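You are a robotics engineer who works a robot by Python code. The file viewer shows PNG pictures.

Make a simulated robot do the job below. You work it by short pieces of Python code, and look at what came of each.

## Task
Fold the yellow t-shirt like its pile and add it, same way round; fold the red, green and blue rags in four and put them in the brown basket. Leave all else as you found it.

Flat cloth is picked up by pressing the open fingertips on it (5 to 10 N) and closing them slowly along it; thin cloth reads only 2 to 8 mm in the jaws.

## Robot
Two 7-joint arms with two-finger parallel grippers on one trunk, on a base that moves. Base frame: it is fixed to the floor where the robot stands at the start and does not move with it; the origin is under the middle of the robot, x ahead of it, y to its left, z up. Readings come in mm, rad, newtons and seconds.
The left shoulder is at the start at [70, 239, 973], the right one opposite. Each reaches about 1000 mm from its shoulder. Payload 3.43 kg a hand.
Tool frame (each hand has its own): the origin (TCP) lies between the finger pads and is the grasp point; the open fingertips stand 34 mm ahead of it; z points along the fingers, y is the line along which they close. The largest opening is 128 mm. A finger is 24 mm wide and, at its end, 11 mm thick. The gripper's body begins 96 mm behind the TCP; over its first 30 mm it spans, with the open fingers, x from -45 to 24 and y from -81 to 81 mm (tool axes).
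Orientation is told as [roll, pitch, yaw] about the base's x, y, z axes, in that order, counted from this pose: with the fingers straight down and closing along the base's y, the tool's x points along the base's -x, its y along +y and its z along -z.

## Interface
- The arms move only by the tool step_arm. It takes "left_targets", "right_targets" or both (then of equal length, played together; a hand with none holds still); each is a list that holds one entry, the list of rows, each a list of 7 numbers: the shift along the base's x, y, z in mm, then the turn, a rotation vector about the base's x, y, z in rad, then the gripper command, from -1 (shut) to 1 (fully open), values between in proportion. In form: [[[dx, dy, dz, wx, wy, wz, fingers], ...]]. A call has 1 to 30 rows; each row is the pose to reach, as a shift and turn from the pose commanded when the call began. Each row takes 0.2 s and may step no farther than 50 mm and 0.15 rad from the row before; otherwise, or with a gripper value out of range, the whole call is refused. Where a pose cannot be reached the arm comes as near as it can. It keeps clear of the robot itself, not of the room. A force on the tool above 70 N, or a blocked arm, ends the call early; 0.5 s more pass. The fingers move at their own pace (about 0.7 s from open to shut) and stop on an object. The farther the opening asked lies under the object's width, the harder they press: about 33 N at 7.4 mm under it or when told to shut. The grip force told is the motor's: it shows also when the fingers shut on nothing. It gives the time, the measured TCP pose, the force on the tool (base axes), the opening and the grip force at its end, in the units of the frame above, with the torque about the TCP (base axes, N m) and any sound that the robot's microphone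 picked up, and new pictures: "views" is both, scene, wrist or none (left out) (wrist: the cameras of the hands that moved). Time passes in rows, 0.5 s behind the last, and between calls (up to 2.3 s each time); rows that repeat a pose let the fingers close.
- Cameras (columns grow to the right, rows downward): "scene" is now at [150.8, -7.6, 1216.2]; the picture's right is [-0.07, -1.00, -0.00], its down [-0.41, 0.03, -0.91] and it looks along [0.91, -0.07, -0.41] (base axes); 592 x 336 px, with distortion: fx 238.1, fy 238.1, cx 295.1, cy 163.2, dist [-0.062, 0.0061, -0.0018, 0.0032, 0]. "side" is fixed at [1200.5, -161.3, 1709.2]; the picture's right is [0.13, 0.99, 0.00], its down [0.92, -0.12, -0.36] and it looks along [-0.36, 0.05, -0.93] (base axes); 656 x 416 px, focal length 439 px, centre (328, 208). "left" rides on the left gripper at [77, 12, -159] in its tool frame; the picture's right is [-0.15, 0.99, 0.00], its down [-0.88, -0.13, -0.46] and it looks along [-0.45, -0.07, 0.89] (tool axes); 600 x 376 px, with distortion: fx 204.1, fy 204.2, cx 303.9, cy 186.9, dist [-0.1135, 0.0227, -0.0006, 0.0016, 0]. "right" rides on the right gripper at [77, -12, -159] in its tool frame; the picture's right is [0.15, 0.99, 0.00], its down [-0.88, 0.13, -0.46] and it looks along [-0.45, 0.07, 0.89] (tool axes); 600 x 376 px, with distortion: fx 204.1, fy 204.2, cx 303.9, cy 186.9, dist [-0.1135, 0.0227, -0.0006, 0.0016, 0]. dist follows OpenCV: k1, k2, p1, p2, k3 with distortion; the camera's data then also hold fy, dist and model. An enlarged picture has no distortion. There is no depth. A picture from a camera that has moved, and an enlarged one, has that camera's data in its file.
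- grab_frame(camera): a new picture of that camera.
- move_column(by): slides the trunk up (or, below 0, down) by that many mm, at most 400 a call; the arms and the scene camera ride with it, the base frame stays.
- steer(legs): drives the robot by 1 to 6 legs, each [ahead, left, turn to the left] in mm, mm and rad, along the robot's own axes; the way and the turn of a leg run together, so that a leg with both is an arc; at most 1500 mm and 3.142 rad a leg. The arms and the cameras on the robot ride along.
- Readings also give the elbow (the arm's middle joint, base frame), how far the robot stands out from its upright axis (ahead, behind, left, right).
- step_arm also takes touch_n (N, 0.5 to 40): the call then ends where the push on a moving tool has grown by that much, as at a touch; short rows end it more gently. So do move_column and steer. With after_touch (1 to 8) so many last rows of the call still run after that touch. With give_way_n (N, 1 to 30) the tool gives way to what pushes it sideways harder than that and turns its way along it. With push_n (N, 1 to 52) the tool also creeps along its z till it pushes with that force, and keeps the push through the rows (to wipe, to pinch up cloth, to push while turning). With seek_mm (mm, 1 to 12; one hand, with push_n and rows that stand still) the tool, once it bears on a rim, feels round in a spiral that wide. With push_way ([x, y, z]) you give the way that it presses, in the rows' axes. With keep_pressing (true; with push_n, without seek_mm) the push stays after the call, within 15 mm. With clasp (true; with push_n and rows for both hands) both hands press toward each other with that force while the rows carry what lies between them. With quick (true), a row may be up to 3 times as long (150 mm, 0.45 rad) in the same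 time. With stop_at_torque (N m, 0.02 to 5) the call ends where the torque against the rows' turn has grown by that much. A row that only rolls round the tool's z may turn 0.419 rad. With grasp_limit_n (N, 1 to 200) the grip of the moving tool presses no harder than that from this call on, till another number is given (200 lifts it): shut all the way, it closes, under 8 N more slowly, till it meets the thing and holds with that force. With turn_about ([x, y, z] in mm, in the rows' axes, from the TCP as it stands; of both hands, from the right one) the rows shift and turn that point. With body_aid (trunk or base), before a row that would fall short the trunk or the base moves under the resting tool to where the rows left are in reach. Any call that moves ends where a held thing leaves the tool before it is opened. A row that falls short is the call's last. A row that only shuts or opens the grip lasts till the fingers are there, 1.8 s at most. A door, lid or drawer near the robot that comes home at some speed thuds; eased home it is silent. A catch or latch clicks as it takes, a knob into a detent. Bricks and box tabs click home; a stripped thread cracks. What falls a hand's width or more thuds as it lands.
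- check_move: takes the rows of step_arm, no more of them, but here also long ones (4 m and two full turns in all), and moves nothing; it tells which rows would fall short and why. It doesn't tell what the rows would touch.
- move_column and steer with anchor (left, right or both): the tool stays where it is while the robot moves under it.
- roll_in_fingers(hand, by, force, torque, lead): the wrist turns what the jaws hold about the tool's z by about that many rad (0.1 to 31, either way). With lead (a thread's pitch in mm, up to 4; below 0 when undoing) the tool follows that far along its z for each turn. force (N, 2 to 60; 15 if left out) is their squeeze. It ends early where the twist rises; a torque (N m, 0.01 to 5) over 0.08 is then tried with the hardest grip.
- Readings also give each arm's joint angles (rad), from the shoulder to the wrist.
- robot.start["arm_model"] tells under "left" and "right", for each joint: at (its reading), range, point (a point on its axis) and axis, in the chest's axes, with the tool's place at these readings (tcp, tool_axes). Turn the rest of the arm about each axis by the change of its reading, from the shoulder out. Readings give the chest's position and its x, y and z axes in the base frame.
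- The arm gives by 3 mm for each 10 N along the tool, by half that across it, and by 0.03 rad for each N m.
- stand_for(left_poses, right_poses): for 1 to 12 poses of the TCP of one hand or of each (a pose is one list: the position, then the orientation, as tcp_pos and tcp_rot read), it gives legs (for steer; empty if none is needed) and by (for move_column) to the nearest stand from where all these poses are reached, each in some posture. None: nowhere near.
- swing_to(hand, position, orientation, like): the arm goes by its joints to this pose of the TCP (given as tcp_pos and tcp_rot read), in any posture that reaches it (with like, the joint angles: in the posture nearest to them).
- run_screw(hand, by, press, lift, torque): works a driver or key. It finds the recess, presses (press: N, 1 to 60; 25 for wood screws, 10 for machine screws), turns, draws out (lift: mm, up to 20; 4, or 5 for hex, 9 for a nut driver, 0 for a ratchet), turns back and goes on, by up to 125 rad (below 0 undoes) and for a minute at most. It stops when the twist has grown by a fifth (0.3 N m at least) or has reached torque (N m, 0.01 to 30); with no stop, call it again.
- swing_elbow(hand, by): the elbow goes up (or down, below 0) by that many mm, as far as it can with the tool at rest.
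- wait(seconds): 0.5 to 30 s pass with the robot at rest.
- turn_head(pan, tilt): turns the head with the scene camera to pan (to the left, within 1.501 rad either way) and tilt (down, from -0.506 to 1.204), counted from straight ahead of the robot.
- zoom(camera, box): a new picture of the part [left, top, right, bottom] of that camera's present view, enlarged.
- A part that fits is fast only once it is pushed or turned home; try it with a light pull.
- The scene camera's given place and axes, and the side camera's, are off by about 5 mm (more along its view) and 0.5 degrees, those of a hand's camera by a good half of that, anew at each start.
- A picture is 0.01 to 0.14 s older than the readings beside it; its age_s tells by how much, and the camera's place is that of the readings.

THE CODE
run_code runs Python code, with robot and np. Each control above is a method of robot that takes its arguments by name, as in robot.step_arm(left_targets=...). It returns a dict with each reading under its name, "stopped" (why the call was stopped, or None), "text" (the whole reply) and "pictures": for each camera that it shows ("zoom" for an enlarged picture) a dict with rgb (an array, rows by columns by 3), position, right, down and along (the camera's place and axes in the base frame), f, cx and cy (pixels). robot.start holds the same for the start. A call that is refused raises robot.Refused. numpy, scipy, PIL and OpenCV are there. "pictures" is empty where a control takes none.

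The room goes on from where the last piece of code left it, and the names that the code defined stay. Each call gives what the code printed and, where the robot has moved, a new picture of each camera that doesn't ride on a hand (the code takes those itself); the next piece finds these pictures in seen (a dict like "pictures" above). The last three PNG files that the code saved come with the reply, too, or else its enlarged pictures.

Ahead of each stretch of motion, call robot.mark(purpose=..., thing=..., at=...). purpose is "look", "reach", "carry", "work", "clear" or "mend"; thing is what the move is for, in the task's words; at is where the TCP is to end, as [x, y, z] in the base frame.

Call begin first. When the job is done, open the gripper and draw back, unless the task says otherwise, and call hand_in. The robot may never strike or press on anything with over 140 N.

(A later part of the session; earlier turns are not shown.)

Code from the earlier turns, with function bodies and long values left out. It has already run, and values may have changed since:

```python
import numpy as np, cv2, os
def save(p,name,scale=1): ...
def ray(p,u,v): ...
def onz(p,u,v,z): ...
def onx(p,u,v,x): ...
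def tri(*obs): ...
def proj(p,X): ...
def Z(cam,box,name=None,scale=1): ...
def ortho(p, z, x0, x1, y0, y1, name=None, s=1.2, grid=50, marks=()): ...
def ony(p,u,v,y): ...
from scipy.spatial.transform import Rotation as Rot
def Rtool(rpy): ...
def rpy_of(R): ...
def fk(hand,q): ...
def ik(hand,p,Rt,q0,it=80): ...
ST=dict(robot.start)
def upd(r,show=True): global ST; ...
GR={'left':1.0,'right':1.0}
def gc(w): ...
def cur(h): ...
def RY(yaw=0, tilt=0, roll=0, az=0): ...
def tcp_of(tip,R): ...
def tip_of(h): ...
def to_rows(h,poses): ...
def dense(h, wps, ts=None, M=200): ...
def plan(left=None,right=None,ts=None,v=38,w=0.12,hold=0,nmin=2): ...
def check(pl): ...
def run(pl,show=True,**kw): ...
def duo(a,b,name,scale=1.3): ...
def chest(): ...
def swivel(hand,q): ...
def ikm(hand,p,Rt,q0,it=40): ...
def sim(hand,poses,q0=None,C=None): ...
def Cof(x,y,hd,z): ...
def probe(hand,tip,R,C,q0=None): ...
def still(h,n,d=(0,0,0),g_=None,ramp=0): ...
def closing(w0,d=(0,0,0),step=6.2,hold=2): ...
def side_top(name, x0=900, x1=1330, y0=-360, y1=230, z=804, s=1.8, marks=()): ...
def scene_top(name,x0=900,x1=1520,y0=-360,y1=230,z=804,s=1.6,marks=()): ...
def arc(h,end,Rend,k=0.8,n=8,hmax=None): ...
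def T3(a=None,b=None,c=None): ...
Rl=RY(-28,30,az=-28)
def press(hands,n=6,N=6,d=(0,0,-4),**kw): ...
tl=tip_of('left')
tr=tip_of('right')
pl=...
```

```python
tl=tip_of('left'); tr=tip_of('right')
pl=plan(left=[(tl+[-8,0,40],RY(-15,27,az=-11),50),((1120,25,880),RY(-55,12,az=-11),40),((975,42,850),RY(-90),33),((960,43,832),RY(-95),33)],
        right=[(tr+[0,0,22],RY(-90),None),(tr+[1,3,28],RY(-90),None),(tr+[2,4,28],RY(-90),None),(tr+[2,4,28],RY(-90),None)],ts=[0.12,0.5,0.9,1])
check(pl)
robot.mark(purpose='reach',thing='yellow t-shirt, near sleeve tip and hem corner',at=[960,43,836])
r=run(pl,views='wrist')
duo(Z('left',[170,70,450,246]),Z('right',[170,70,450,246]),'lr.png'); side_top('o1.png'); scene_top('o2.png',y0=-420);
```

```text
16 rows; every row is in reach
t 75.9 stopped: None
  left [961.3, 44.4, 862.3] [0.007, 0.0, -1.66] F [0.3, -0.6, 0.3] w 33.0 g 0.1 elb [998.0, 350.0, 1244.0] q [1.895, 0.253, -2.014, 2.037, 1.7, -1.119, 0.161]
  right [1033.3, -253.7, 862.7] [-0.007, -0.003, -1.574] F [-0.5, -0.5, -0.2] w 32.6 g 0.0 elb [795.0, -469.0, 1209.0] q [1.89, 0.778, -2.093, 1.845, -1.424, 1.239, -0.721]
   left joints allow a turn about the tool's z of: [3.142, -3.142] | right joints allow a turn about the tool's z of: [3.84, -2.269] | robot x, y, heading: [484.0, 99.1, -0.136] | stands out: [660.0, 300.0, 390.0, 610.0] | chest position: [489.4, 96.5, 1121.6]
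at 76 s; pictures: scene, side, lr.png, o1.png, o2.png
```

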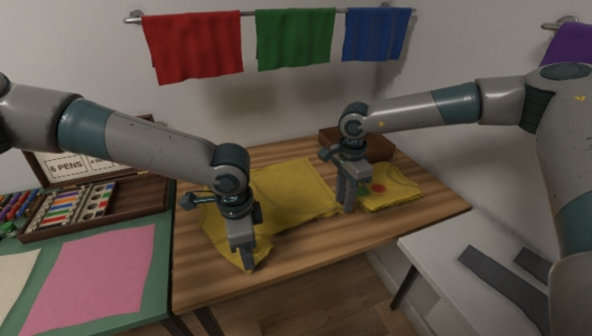

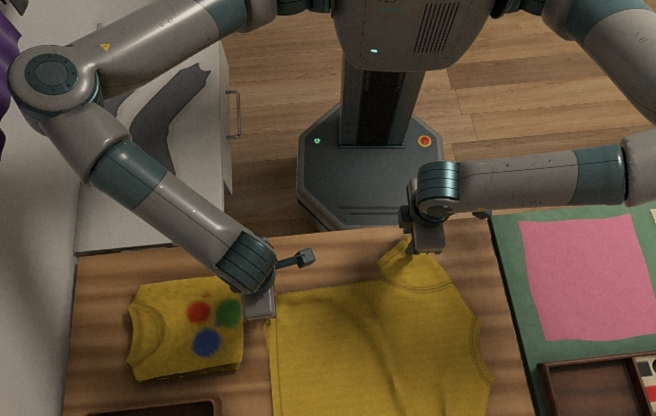

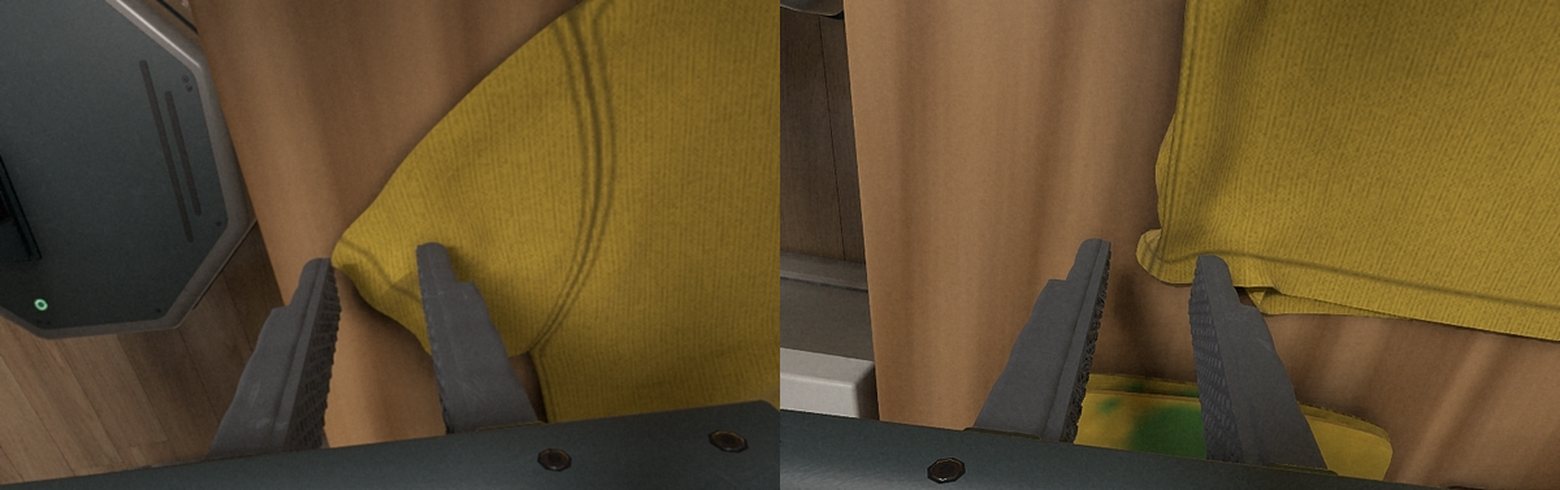

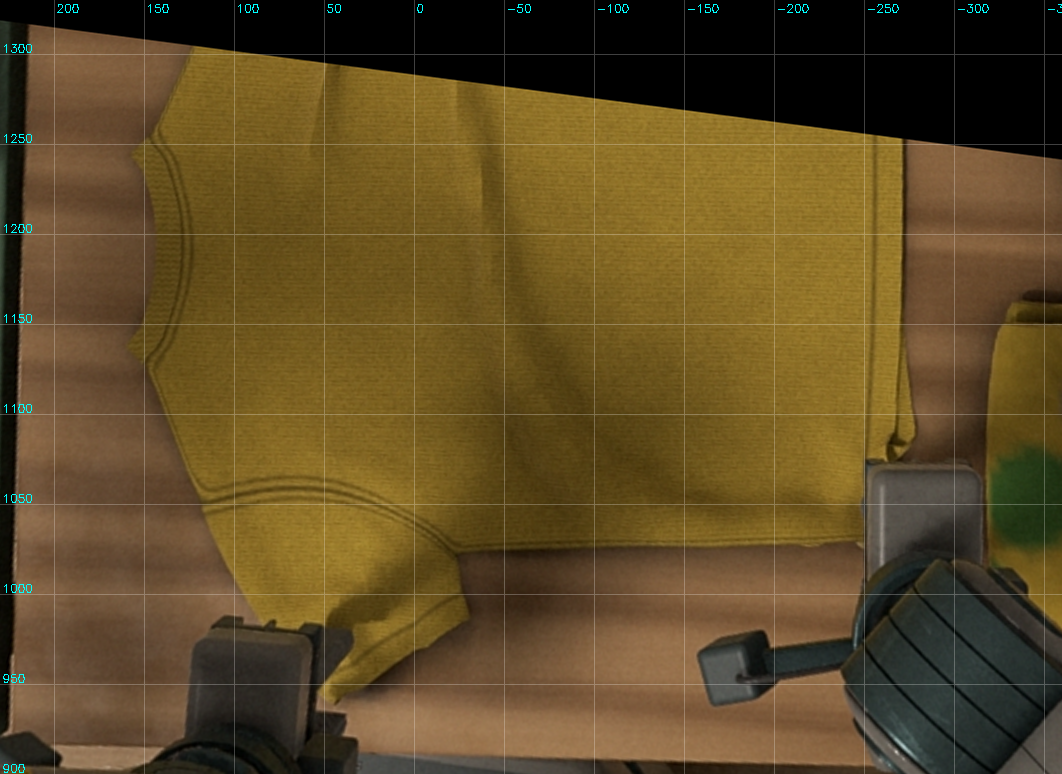

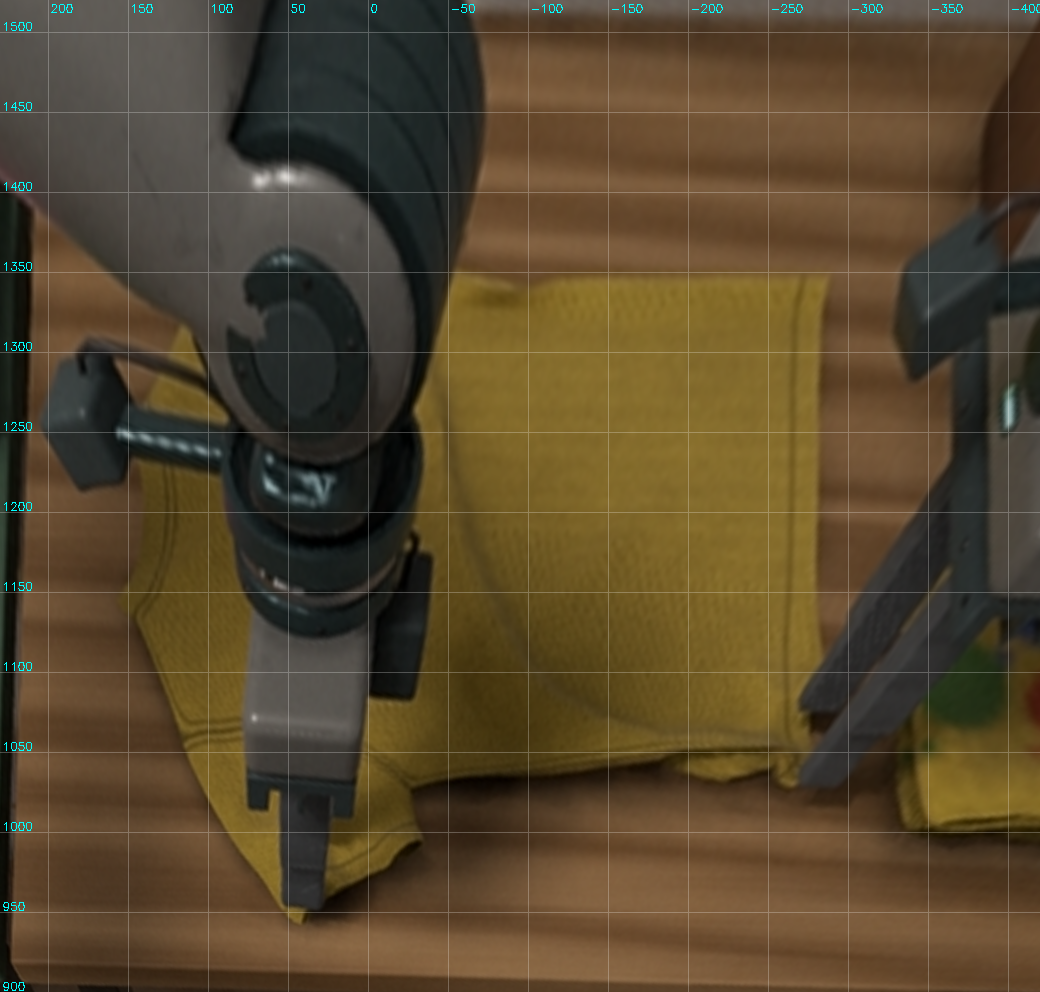

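```python
pl=plan(left=[((959,44,810),RY(-95),None)],right=[((1031,-255,810),RY(-90),None)],v=15,nmin=2)
r=run(pl,show=False)
r=press(['left','right'],n=6,N=7,d=(0,0,-3))
r=upd(robot.step_arm(left_targets=[closing(33,(14.5,-1,0),step=5.5)],right_targets=[closing(33,(14.5,0,0),step=5.5)],push_n=7,views='wrist'))
GR['left']=GR['right']=-1.0
duo(Z('left',[170,70,450,246]),Z('right',[170,70,450,246]),'lr.png'); side_top('o1.png'); print(tip_of('left'),tip_of('right'))
```

```text
t 78.5 stopped: None
  left [959.0, 44.0, 836.4] [-0.002, 0.003, -1.658] F [-1.0, -0.3, 8.1] w 33.0 g 0.1 elb [1003.0, 344.0, 1224.0] q [1.848, 0.241, -2.037, 2.025, 1.655, -1.103, 0.178]
  right [1030.9, -255.0, 836.5] [0.009, 0.003, -1.576] F [-0.8, -2.0, 6.7] w 32.6 g 0.0 elb [796.0, -472.0, 1193.0] q [1.845, 0.787, -2.1, 1.854, -1.478, 1.192, -0.702]
   left joints allow a turn about the tool's z of: [3.142, -2.793] | right joints allow a turn about the tool's z of: [3.665, -2.269] | robot x, y, heading: [484.0, 99.1, -0.136] | stands out: [660.0, 300.0, 390.0, 610.0] | chest position: [488.1, 96.6, 1121.8]
t 80.3 stopped: None
  left [972.7, 43.0, 836.4] [-0.002, 0.003, -1.658] F [-2.3, 0.5, 7.5] w 2.7 g 32.7 elb [1004.0, 346.1, 1221.0] q [1.841, 0.246, -2.033, 1.984, 1.669, -1.112, 0.131]
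  right [1044.5, -254.4, 836.7] [0.002, -0.002, -1.571] F [-1.8, 0.0, 6.7] w 2.4 g 33.0 elb [804.0, -464.0, 1192.0] q [1.833, 0.761, -2.089, 1.801, -1.459, 1.204, -0.737]
   left joints allow a turn about the tool's z of: [3.142, -3.142] | right joints allow a turn about the tool's z of: [3.84, -2.269] | robot x, y, heading: [484.0, 99.1, -0.136] | stands out: [670.0, 300.0, 390.0, 600.0] | chest position: [487.9, 96.8, 1121.7]
[972.64114191  43.10753439 802.400221  ] [1044.5679861  -254.46801367  802.700136  ]
at 80 s; pictures: scene, side, lr.png, o1.png
```

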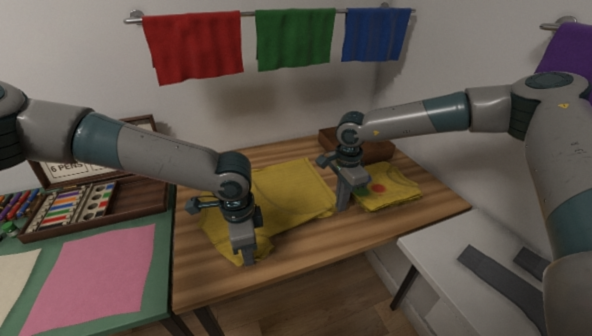

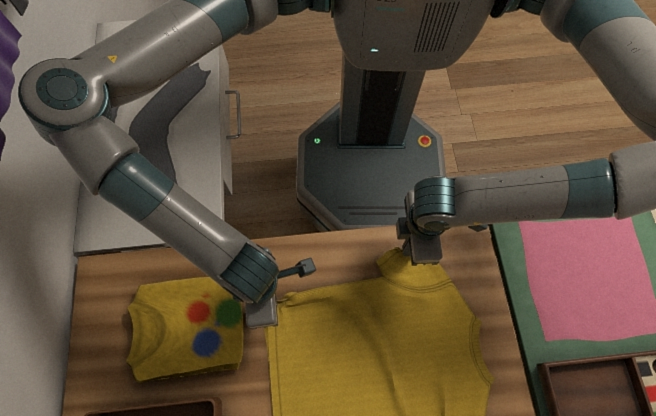

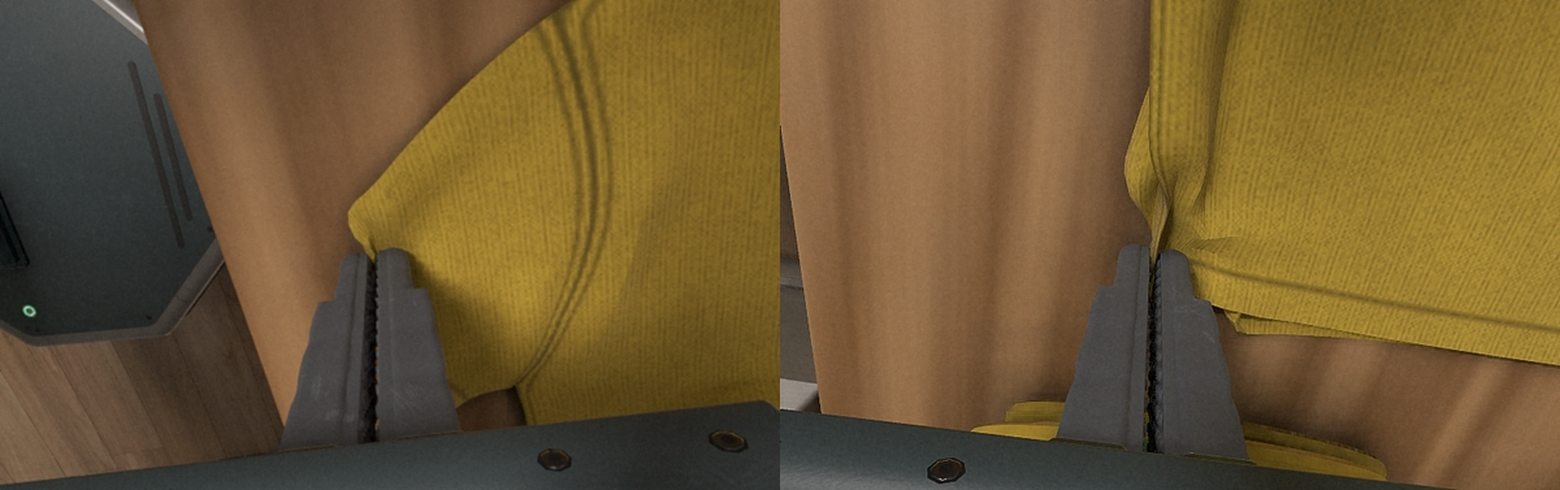

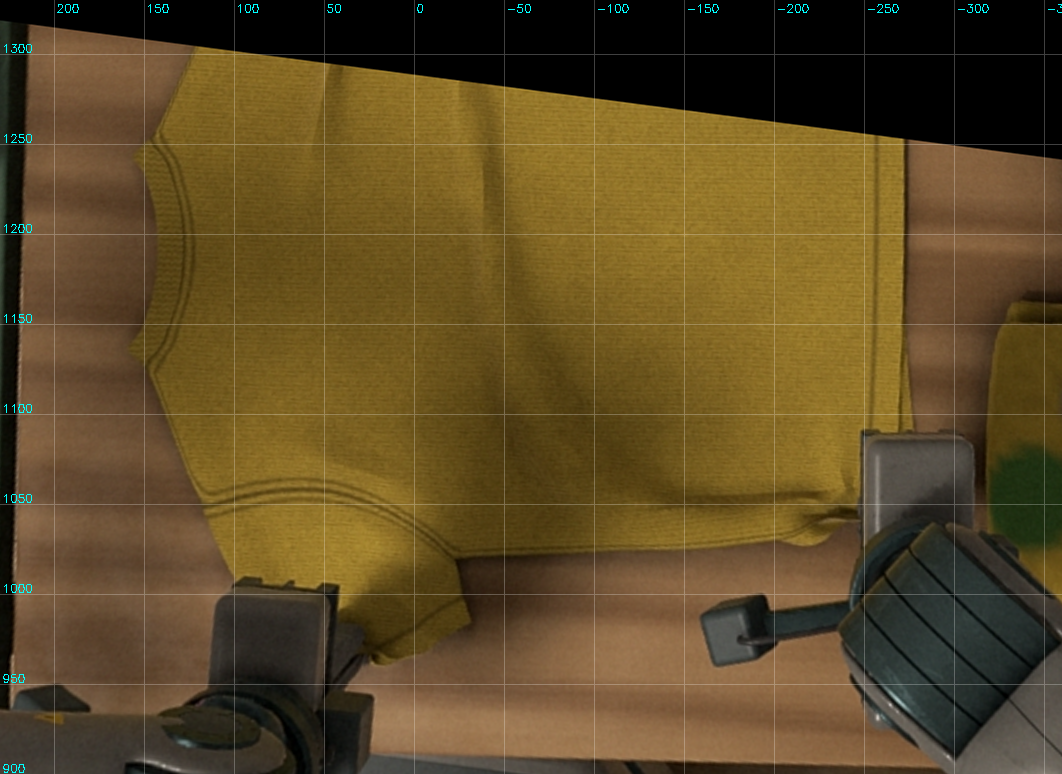

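```python
pl=plan(left=arc('left',(1208,48,826),RY(-85,-14),k=0.85),right=arc('right',(1130,-254,824),RY(-90,-26),k=0.95),v=26)
check(pl); print([o[3].round() for o in sim('right',pl['right'])][::4])
robot.mark(purpose='work',thing='yellow t-shirt, fold near side in',at=[1216,48,859])
r=run(pl,views='wrist')
duo(Z('left',[150,50,470,251]),Z('right',[150,50,470,251]),'lr.png'); side_top('o1.png'); Z('scene',[185,140,365,260],'a.png',2);
```

```text
16 rows; every row is in reach
[array([ 807., -462., 1192.]), array([ 829., -437., 1202.]), array([ 865., -396., 1196.]), array([ 906., -333., 1176.])]
t 84.2 stopped: None
  left [1217.6, 47.8, 856.5] [-0.243, 0.018, -1.487] F [0.0, 0.0, 1.5] w 2.7 g 33.1 elb [1011.0, 263.0, 1140.0] q [1.635, 0.059, -1.909, 0.747, 2.033, -1.562, -0.716]
  right [1146.8, -254.2, 851.4] [-0.454, 0.004, -1.574] F [0.0, 0.4, 0.5] w 2.4 g 32.6 elb [919.0, -311.0, 1140.0] q [1.646, 0.323, -2.025, 0.785, -1.089, 1.756, -1.306]
   left joints allow a turn about the tool's z of: [2.269, -3.84] | right joints allow a turn about the tool's z of: [4.363, -1.571] | robot x, y, heading: [484.0, 99.1, -0.136] | stands out: [870.0, 300.0, 320.0, 430.0] | chest position: [490.7, 96.6, 1122.7]
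at 86 s; pictures: scene, side, lr.png, o1.png, a.png
```

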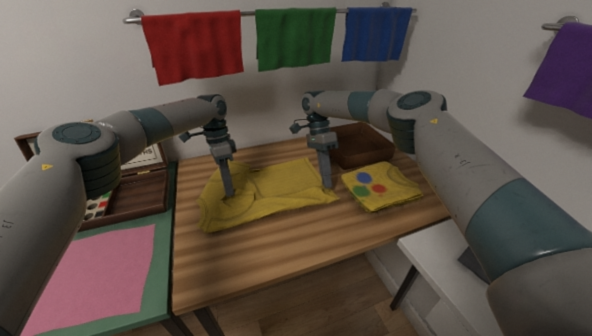

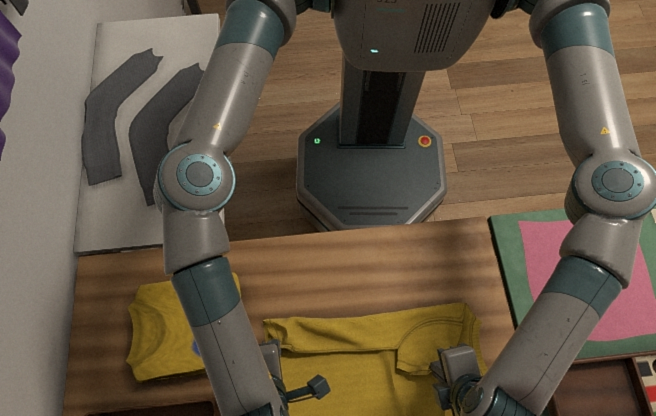

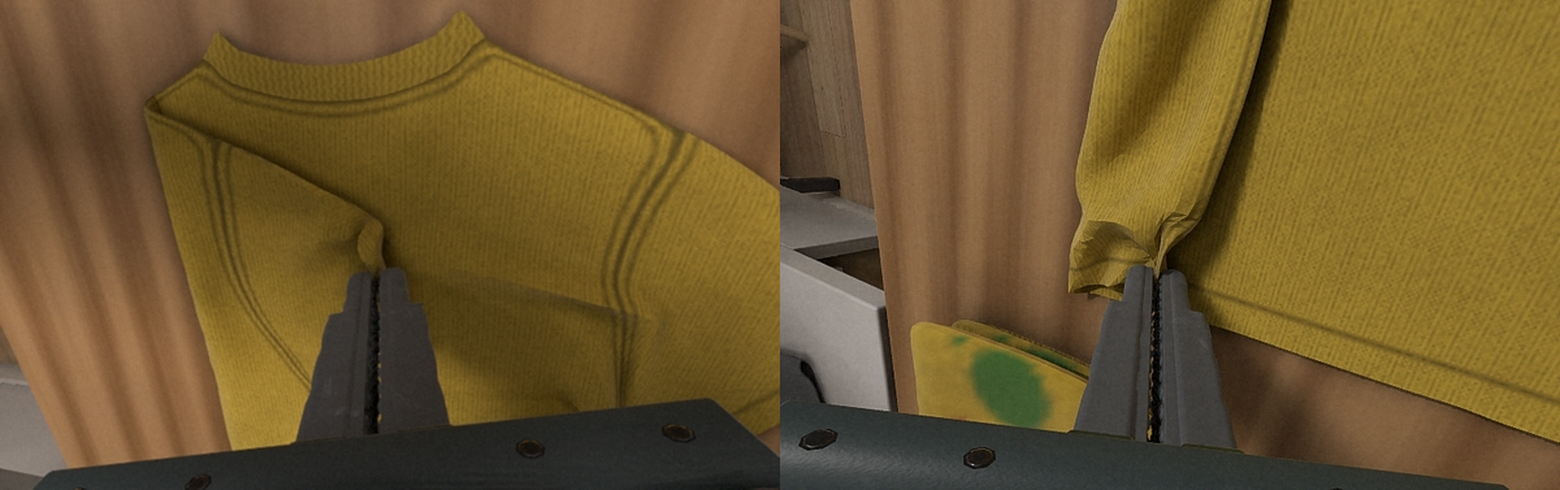

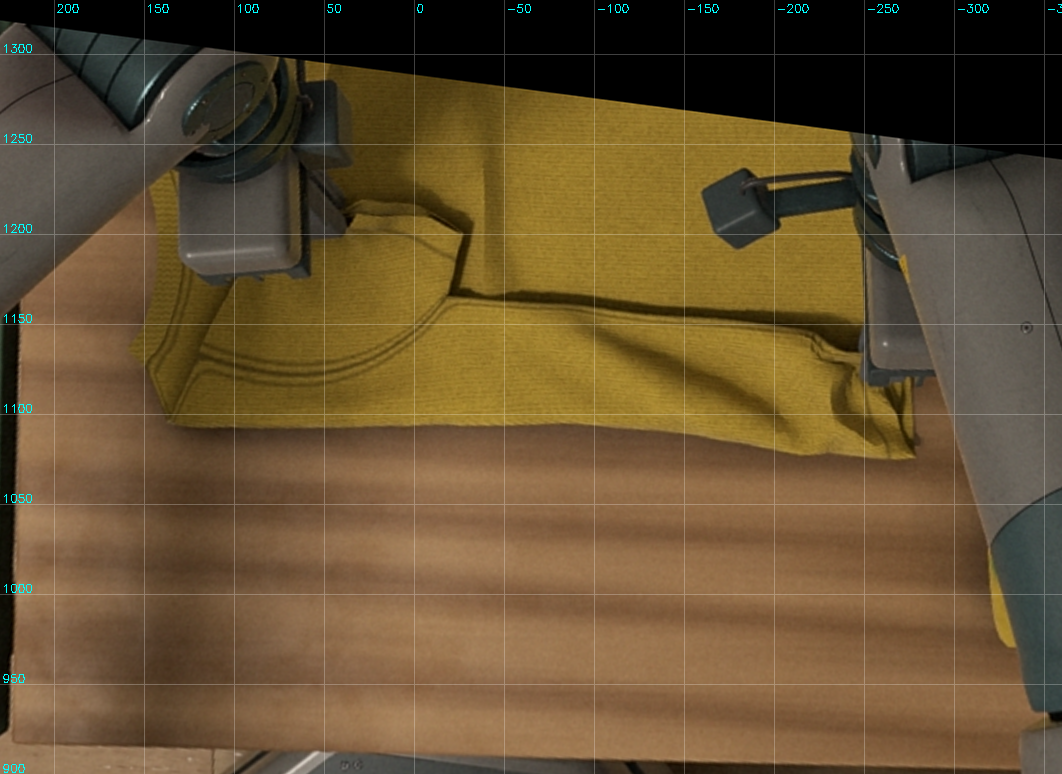

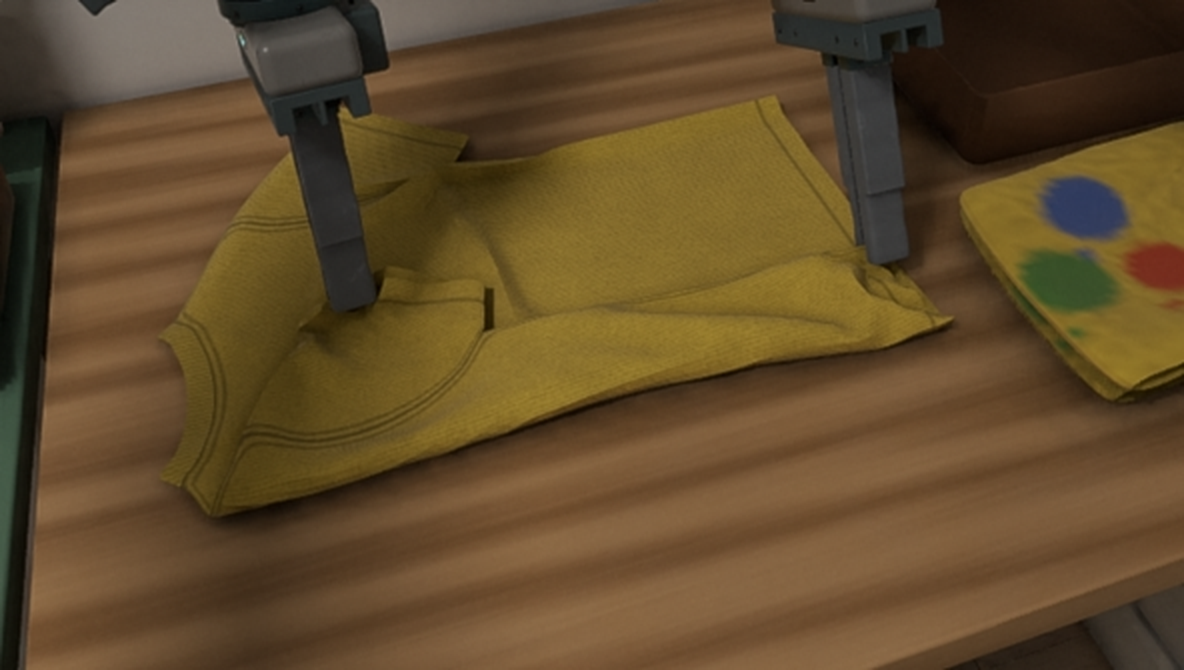

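```python
def seq(h,items):
    return [(tcp_of(p_,R_),R_,gc(w_)) for p_,R_,w_ in items]
Lq=seq('left',[((1214,48,824),RY(-85,-13),0),((1220,48,821),RY(-85,-12),0),((1222,48,819),RY(-85,-11),0),((1222,48,819),RY(-85,-11),0),
               ((1226,48,819),RY(-85,-10),12),((1234,48,819),RY(-85,-9),24),((1246,48,819),RY(-85,-6),28),((1262,48,821),RY(-85,-2),28),((1275,48,832),RY(-85,3),28),((1280,48,855),RY(-85,8),28)])
Rq=seq('right',[((1140,-255,824),RY(-90,-25),0),((1150,-256,823),RY(-90,-23),0),((1157,-256,821),RY(-90,-22),0),((1158,-256,821),RY(-90,-22),0),
               ((1162,-256,821),RY(-90,-21),12),((1170,-256,821),RY(-90,-19),24),((1182,-256,821),RY(-90,-16),28),((1198,-256,822),RY(-90,-12),28),((1211,-256,833),RY(-90,-8),28),((1216,-256,856),RY(-90,-3),28)])
pl={'left':Lq,'right':Rq}; check(pl)
robot.mark(purpose='clear',thing='yellow t-shirt, near side',at=[1275,48,889])
r=run(pl,views='wrist')
duo(Z('left',[150,50,470,251]),Z('right',[150,50,470,251]),'lr.png'); side_top('o1.png'); Z('scene',[185,140,365,260],'a.png',2);
```

```text
10 rows; every row is in reach
t 91.5 stopped: None
  left [1274.1, 48.2, 889.8] [0.14, -0.012, -1.48] F [-1.2, -0.5, -0.3] w 27.5 g 0.1 elb [1009.0, 294.0, 1191.0] q [1.761, 0.127, -2.004, 0.993, 1.841, -1.255, -0.534]
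  right [1215.9, -256.5, 890.9] [-0.058, -0.005, -1.566] F [0.0, 0.6, 0.1] w 27.5 g 0.2 elb [901.0, -340.0, 1186.0] q [1.761, 0.398, -2.021, 0.962, -1.194, 1.424, -1.225]
   left joints allow a turn about the tool's z of: [2.443, -3.665] | right joints allow a turn about the tool's z of: [4.363, -1.745] | robot x, y, heading: [484.0, 99.1, -0.136] | stands out: [850.0, 300.0, 350.0, 460.0] | chest position: [490.6, 96.6, 1123.3]
at 92 s; pictures: scene, side, lr.png, o1.png, a.png
```

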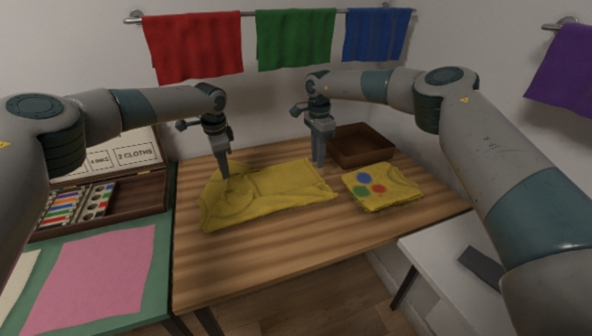

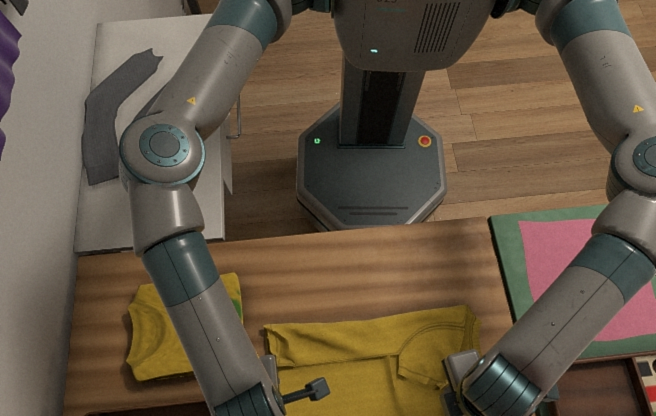

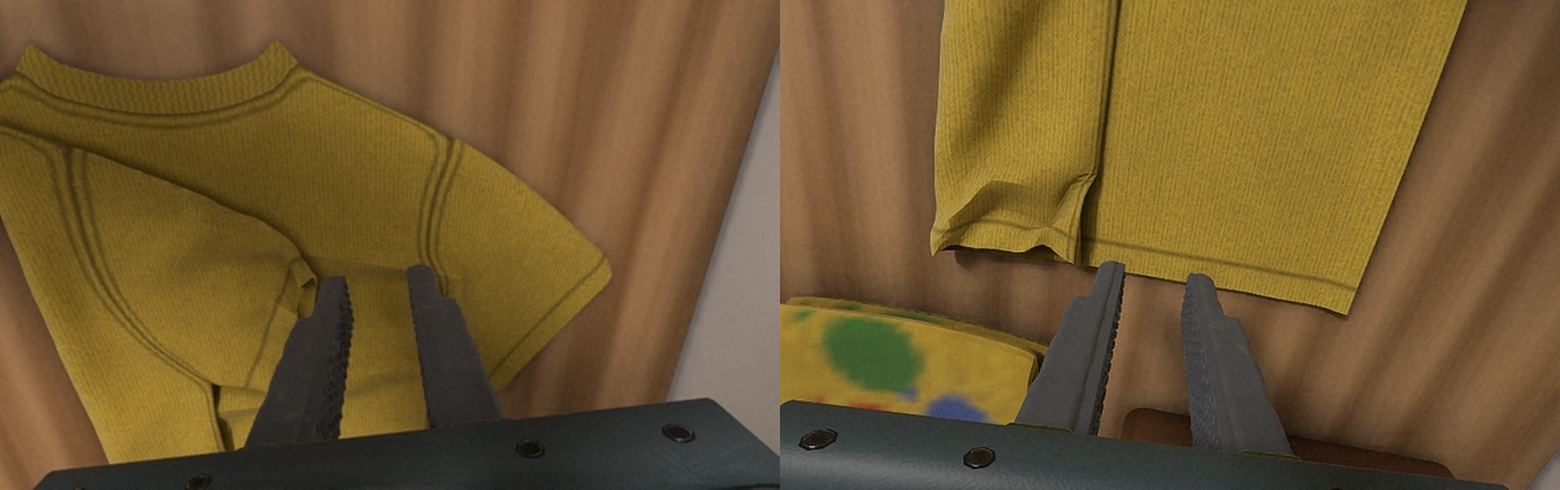

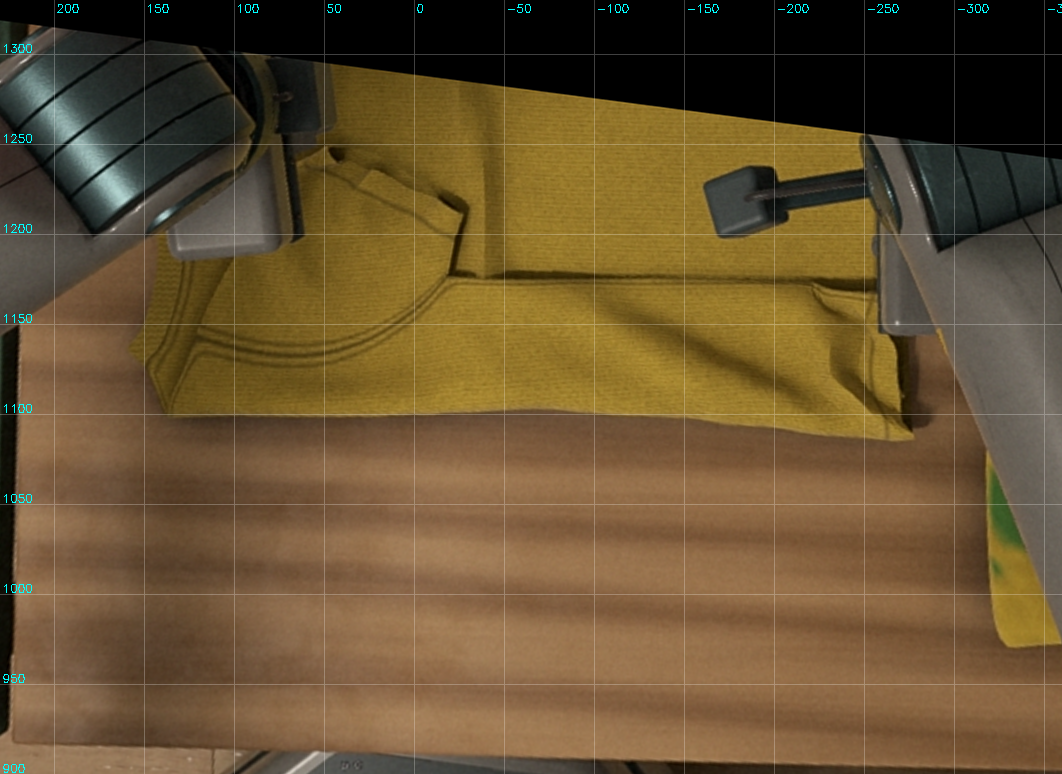

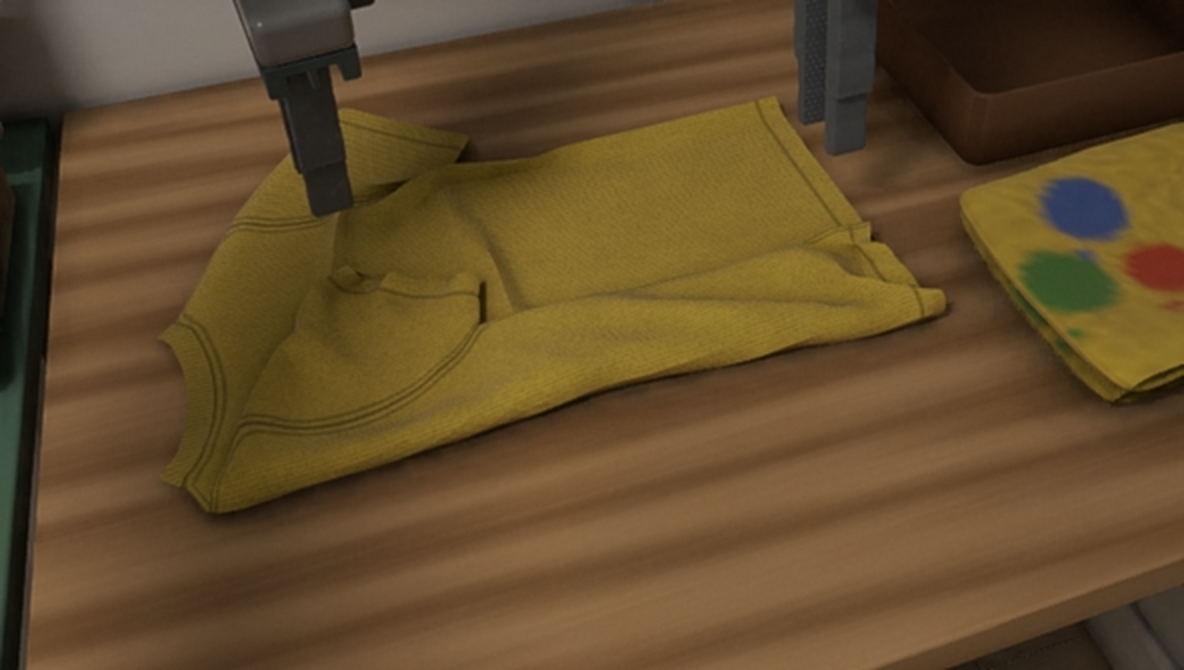

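```python
zl=Z('left',[120,40,480,266]); zr=Z('right',[170,70,470,258])
ortho(zl,804,1080,1520,-120,200,'o1.png',s=2,grid=25)
ortho(zr,804,1080,1420,-400,-100,'o2.png',s=2,grid=25)
scene_top('o3.png',x0=1050,y0=-420);
```

```text
at 92 s; pictures: o1.png, o2.png, o3.png
```

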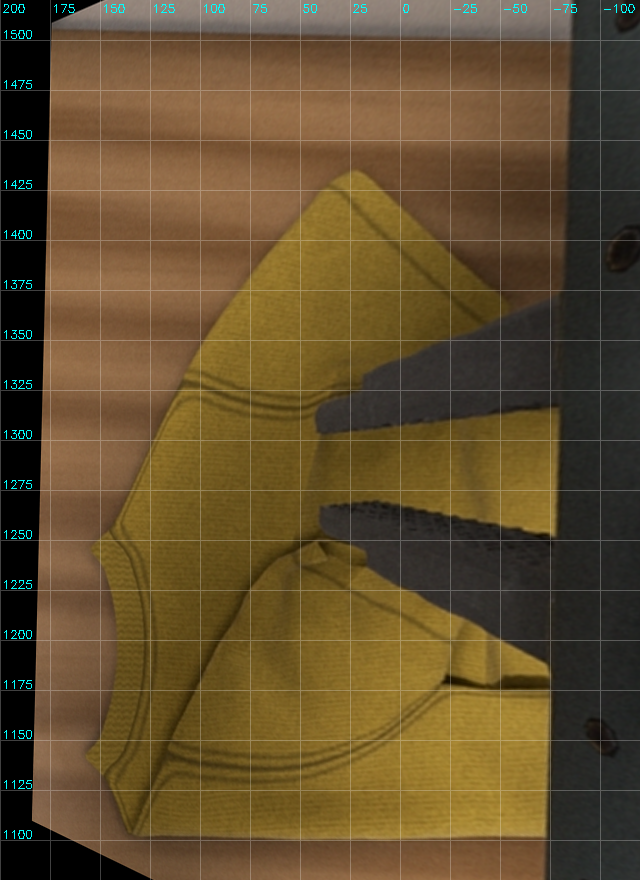

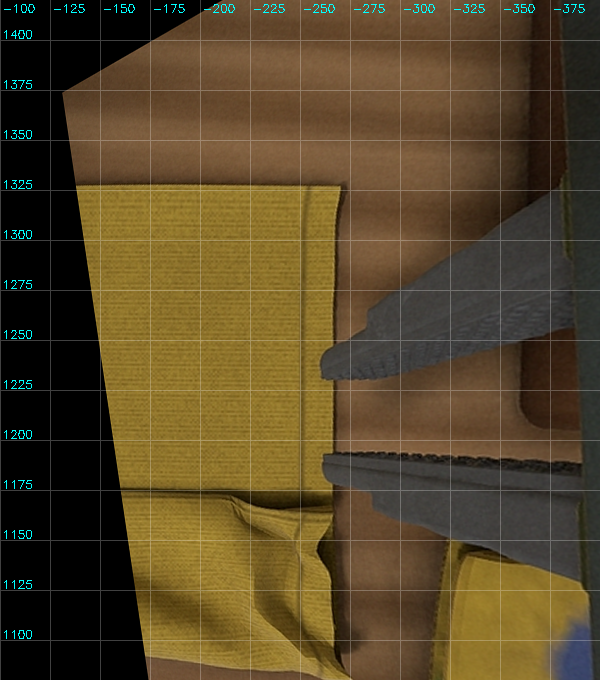

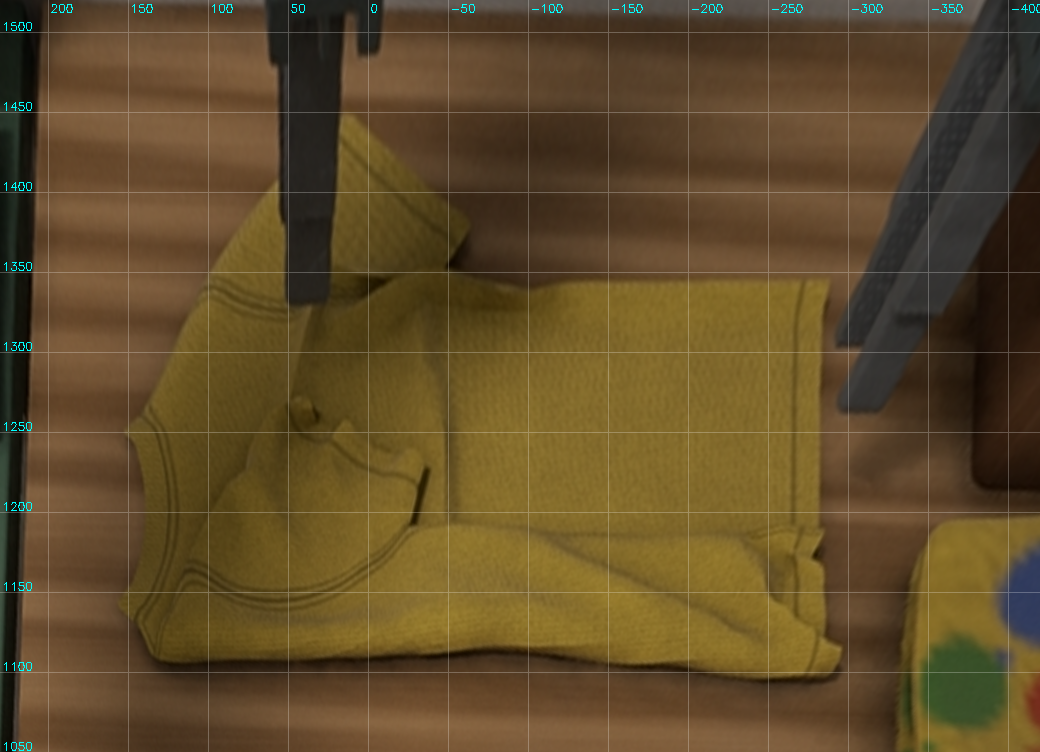

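```python
def legs_to(x,y,hd):
    bx,by,h0=ST['robot x, y, heading']; d=Rot.from_euler('z',-h0).apply([x-bx,y-by,0]); return [[float(d[0]),float(d[1]),float(hd-h0)]]
robot.mark(purpose='reach',thing='yellow t-shirt, far sleeve tip and hem corner',at=[1409,20,836])
r=upd(robot.move_column(by=-70,anchor='both'),show=False)
r=upd(robot.steer(legs=legs_to(618,88,-0.2),anchor='both'))
def links(hand,q,C=None):
    c,Rc=chest() if C is None else C; x,R,P,A=fk(hand,q); return Rc@P[1]+c,Rc@P[3]+c,Rc@P[5]+c
def ragclear(hand,poses):
    # top of wrist/forearm where it lies under the rags (x 1310..1360)
    top=[]
    for q,ep,er,el in sim(hand,poses):
        s_,e_,w_=links(hand,q); P=e_+(w_-e_)*np.linspace(0,1,40)[:,None]
        dx=np.maximum(0,np.maximum(1310-P[:,0],P[:,0]-1360)); ok=dx<48
        top.append(int((P[ok,2]+np.sqrt(48**2-dx[ok]**2)).max()) if ok.any() else 0)
    return top
pl=plan(left=[((1335,35,842),RY(-88,14),30),((1385,24,830),RY(-90,8),31),((1409,21,818),RY(-90),31)],
        right=[((1260,-256,842),RY(-90,4),30),((1292,-257,828),RY(-90,3),32),((1305,-257,818),RY(-90),32)],v=25)
check(pl); print(ragclear('left',pl['left']),ragclear('right',pl['right']))
```

```text
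t 96.8 stopped: None
  left [1273.2, 49.2, 889.3] [0.14, -0.012, -1.484] F [-0.6, -0.4, -0.5] w 27.5 g 0.1 elb [1128.0, 360.0, 1213.0] q [2.009, 0.382, -2.025, 1.669, 1.815, -1.241, -0.105]
  right [1215.5, -256.1, 890.4] [-0.057, -0.007, -1.573] F [0.4, -0.4, -0.1] w 27.5 g 0.0 elb [945.0, -436.0, 1186.0] q [1.969, 0.567, -2.014, 1.548, -1.199, 1.414, -0.901]
   robot x, y, heading: [619.4, 81.2, -0.195] | stands out: [730.0, 300.0, 450.0, 530.0] | chest position: [622.8, 82.1, 1052.6]
8 rows; every row is in reach
[0, 0, 1125, 1146, 1156, 1158, 1153, 1148] [0, 0, 0, 0, 1124, 1135, 1137, 1135]
at 97 s; pictures: scene, side
```

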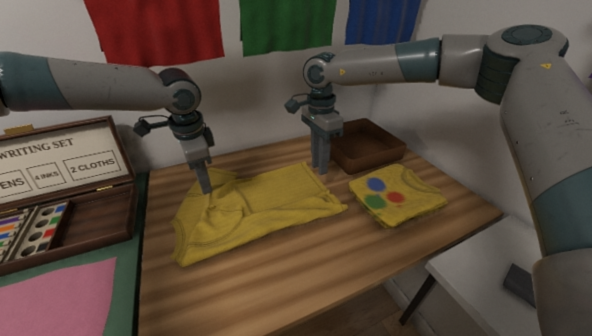

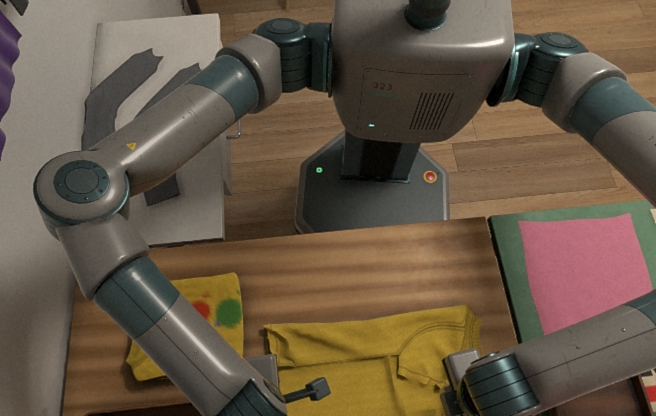

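```python
pl=plan(left=[((1340,35,836),RY(-88,20),30),((1388,24,821),RY(-90,11),31),((1408,21,813),RY(-90),31)],
        right=[((1260,-256,838),RY(-90,4),30),((1292,-257,823),RY(-90,3),32),((1305,-257,813),RY(-90),32)],v=25)
print(ragclear('left',pl['left']),ragclear('right',pl['right']))
r=run(pl,views='wrist')
zl=Z('left',[150,50,470,251]); zr=Z('right',[150,50,470,251]); duo(zl,zr,'lr.png')
ortho(zl,804,1300,1540,-80,120,'o1.png',s=3,grid=25,marks=[tip_of('left')])
Z('scene',[165,140,365,275],'a.png',2);
```

```text
[0, 0, 0, 0, 1132, 1145, 1150, 1147, 1144] [0, 0, 0, 0, 0, 1126, 1132, 1131, 1130]
t 99.9 stopped: None
  left [1408.1, 20.3, 847.0] [0.0, -0.002, -1.571] F [-1.4, 0.1, 0.5] w 30.6 g 0.0 elb [1155.0, 251.0, 1119.0] q [1.752, 0.141, -1.941, 0.834, 1.936, -1.438, -0.735]
  right [1305.2, -256.9, 846.8] [0.0, 0.002, -1.574] F [0.3, 0.2, 0.6] w 30.6 g 0.1 elb [994.0, -390.0, 1143.0] q [1.827, 0.428, -1.986, 1.215, -1.243, 1.368, -1.059]
   left joints allow a turn about the tool's z of: [2.269, -3.84] | right joints allow a turn about the tool's z of: [4.189, -1.92] | robot x, y, heading: [619.4, 81.2, -0.195] | stands out: [860.0, 300.0, 360.0, 480.0] | chest position: [623.2, 81.9, 1052.8]
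at 100 s; pictures: scene, side, lr.png, o1.png, a.png
```

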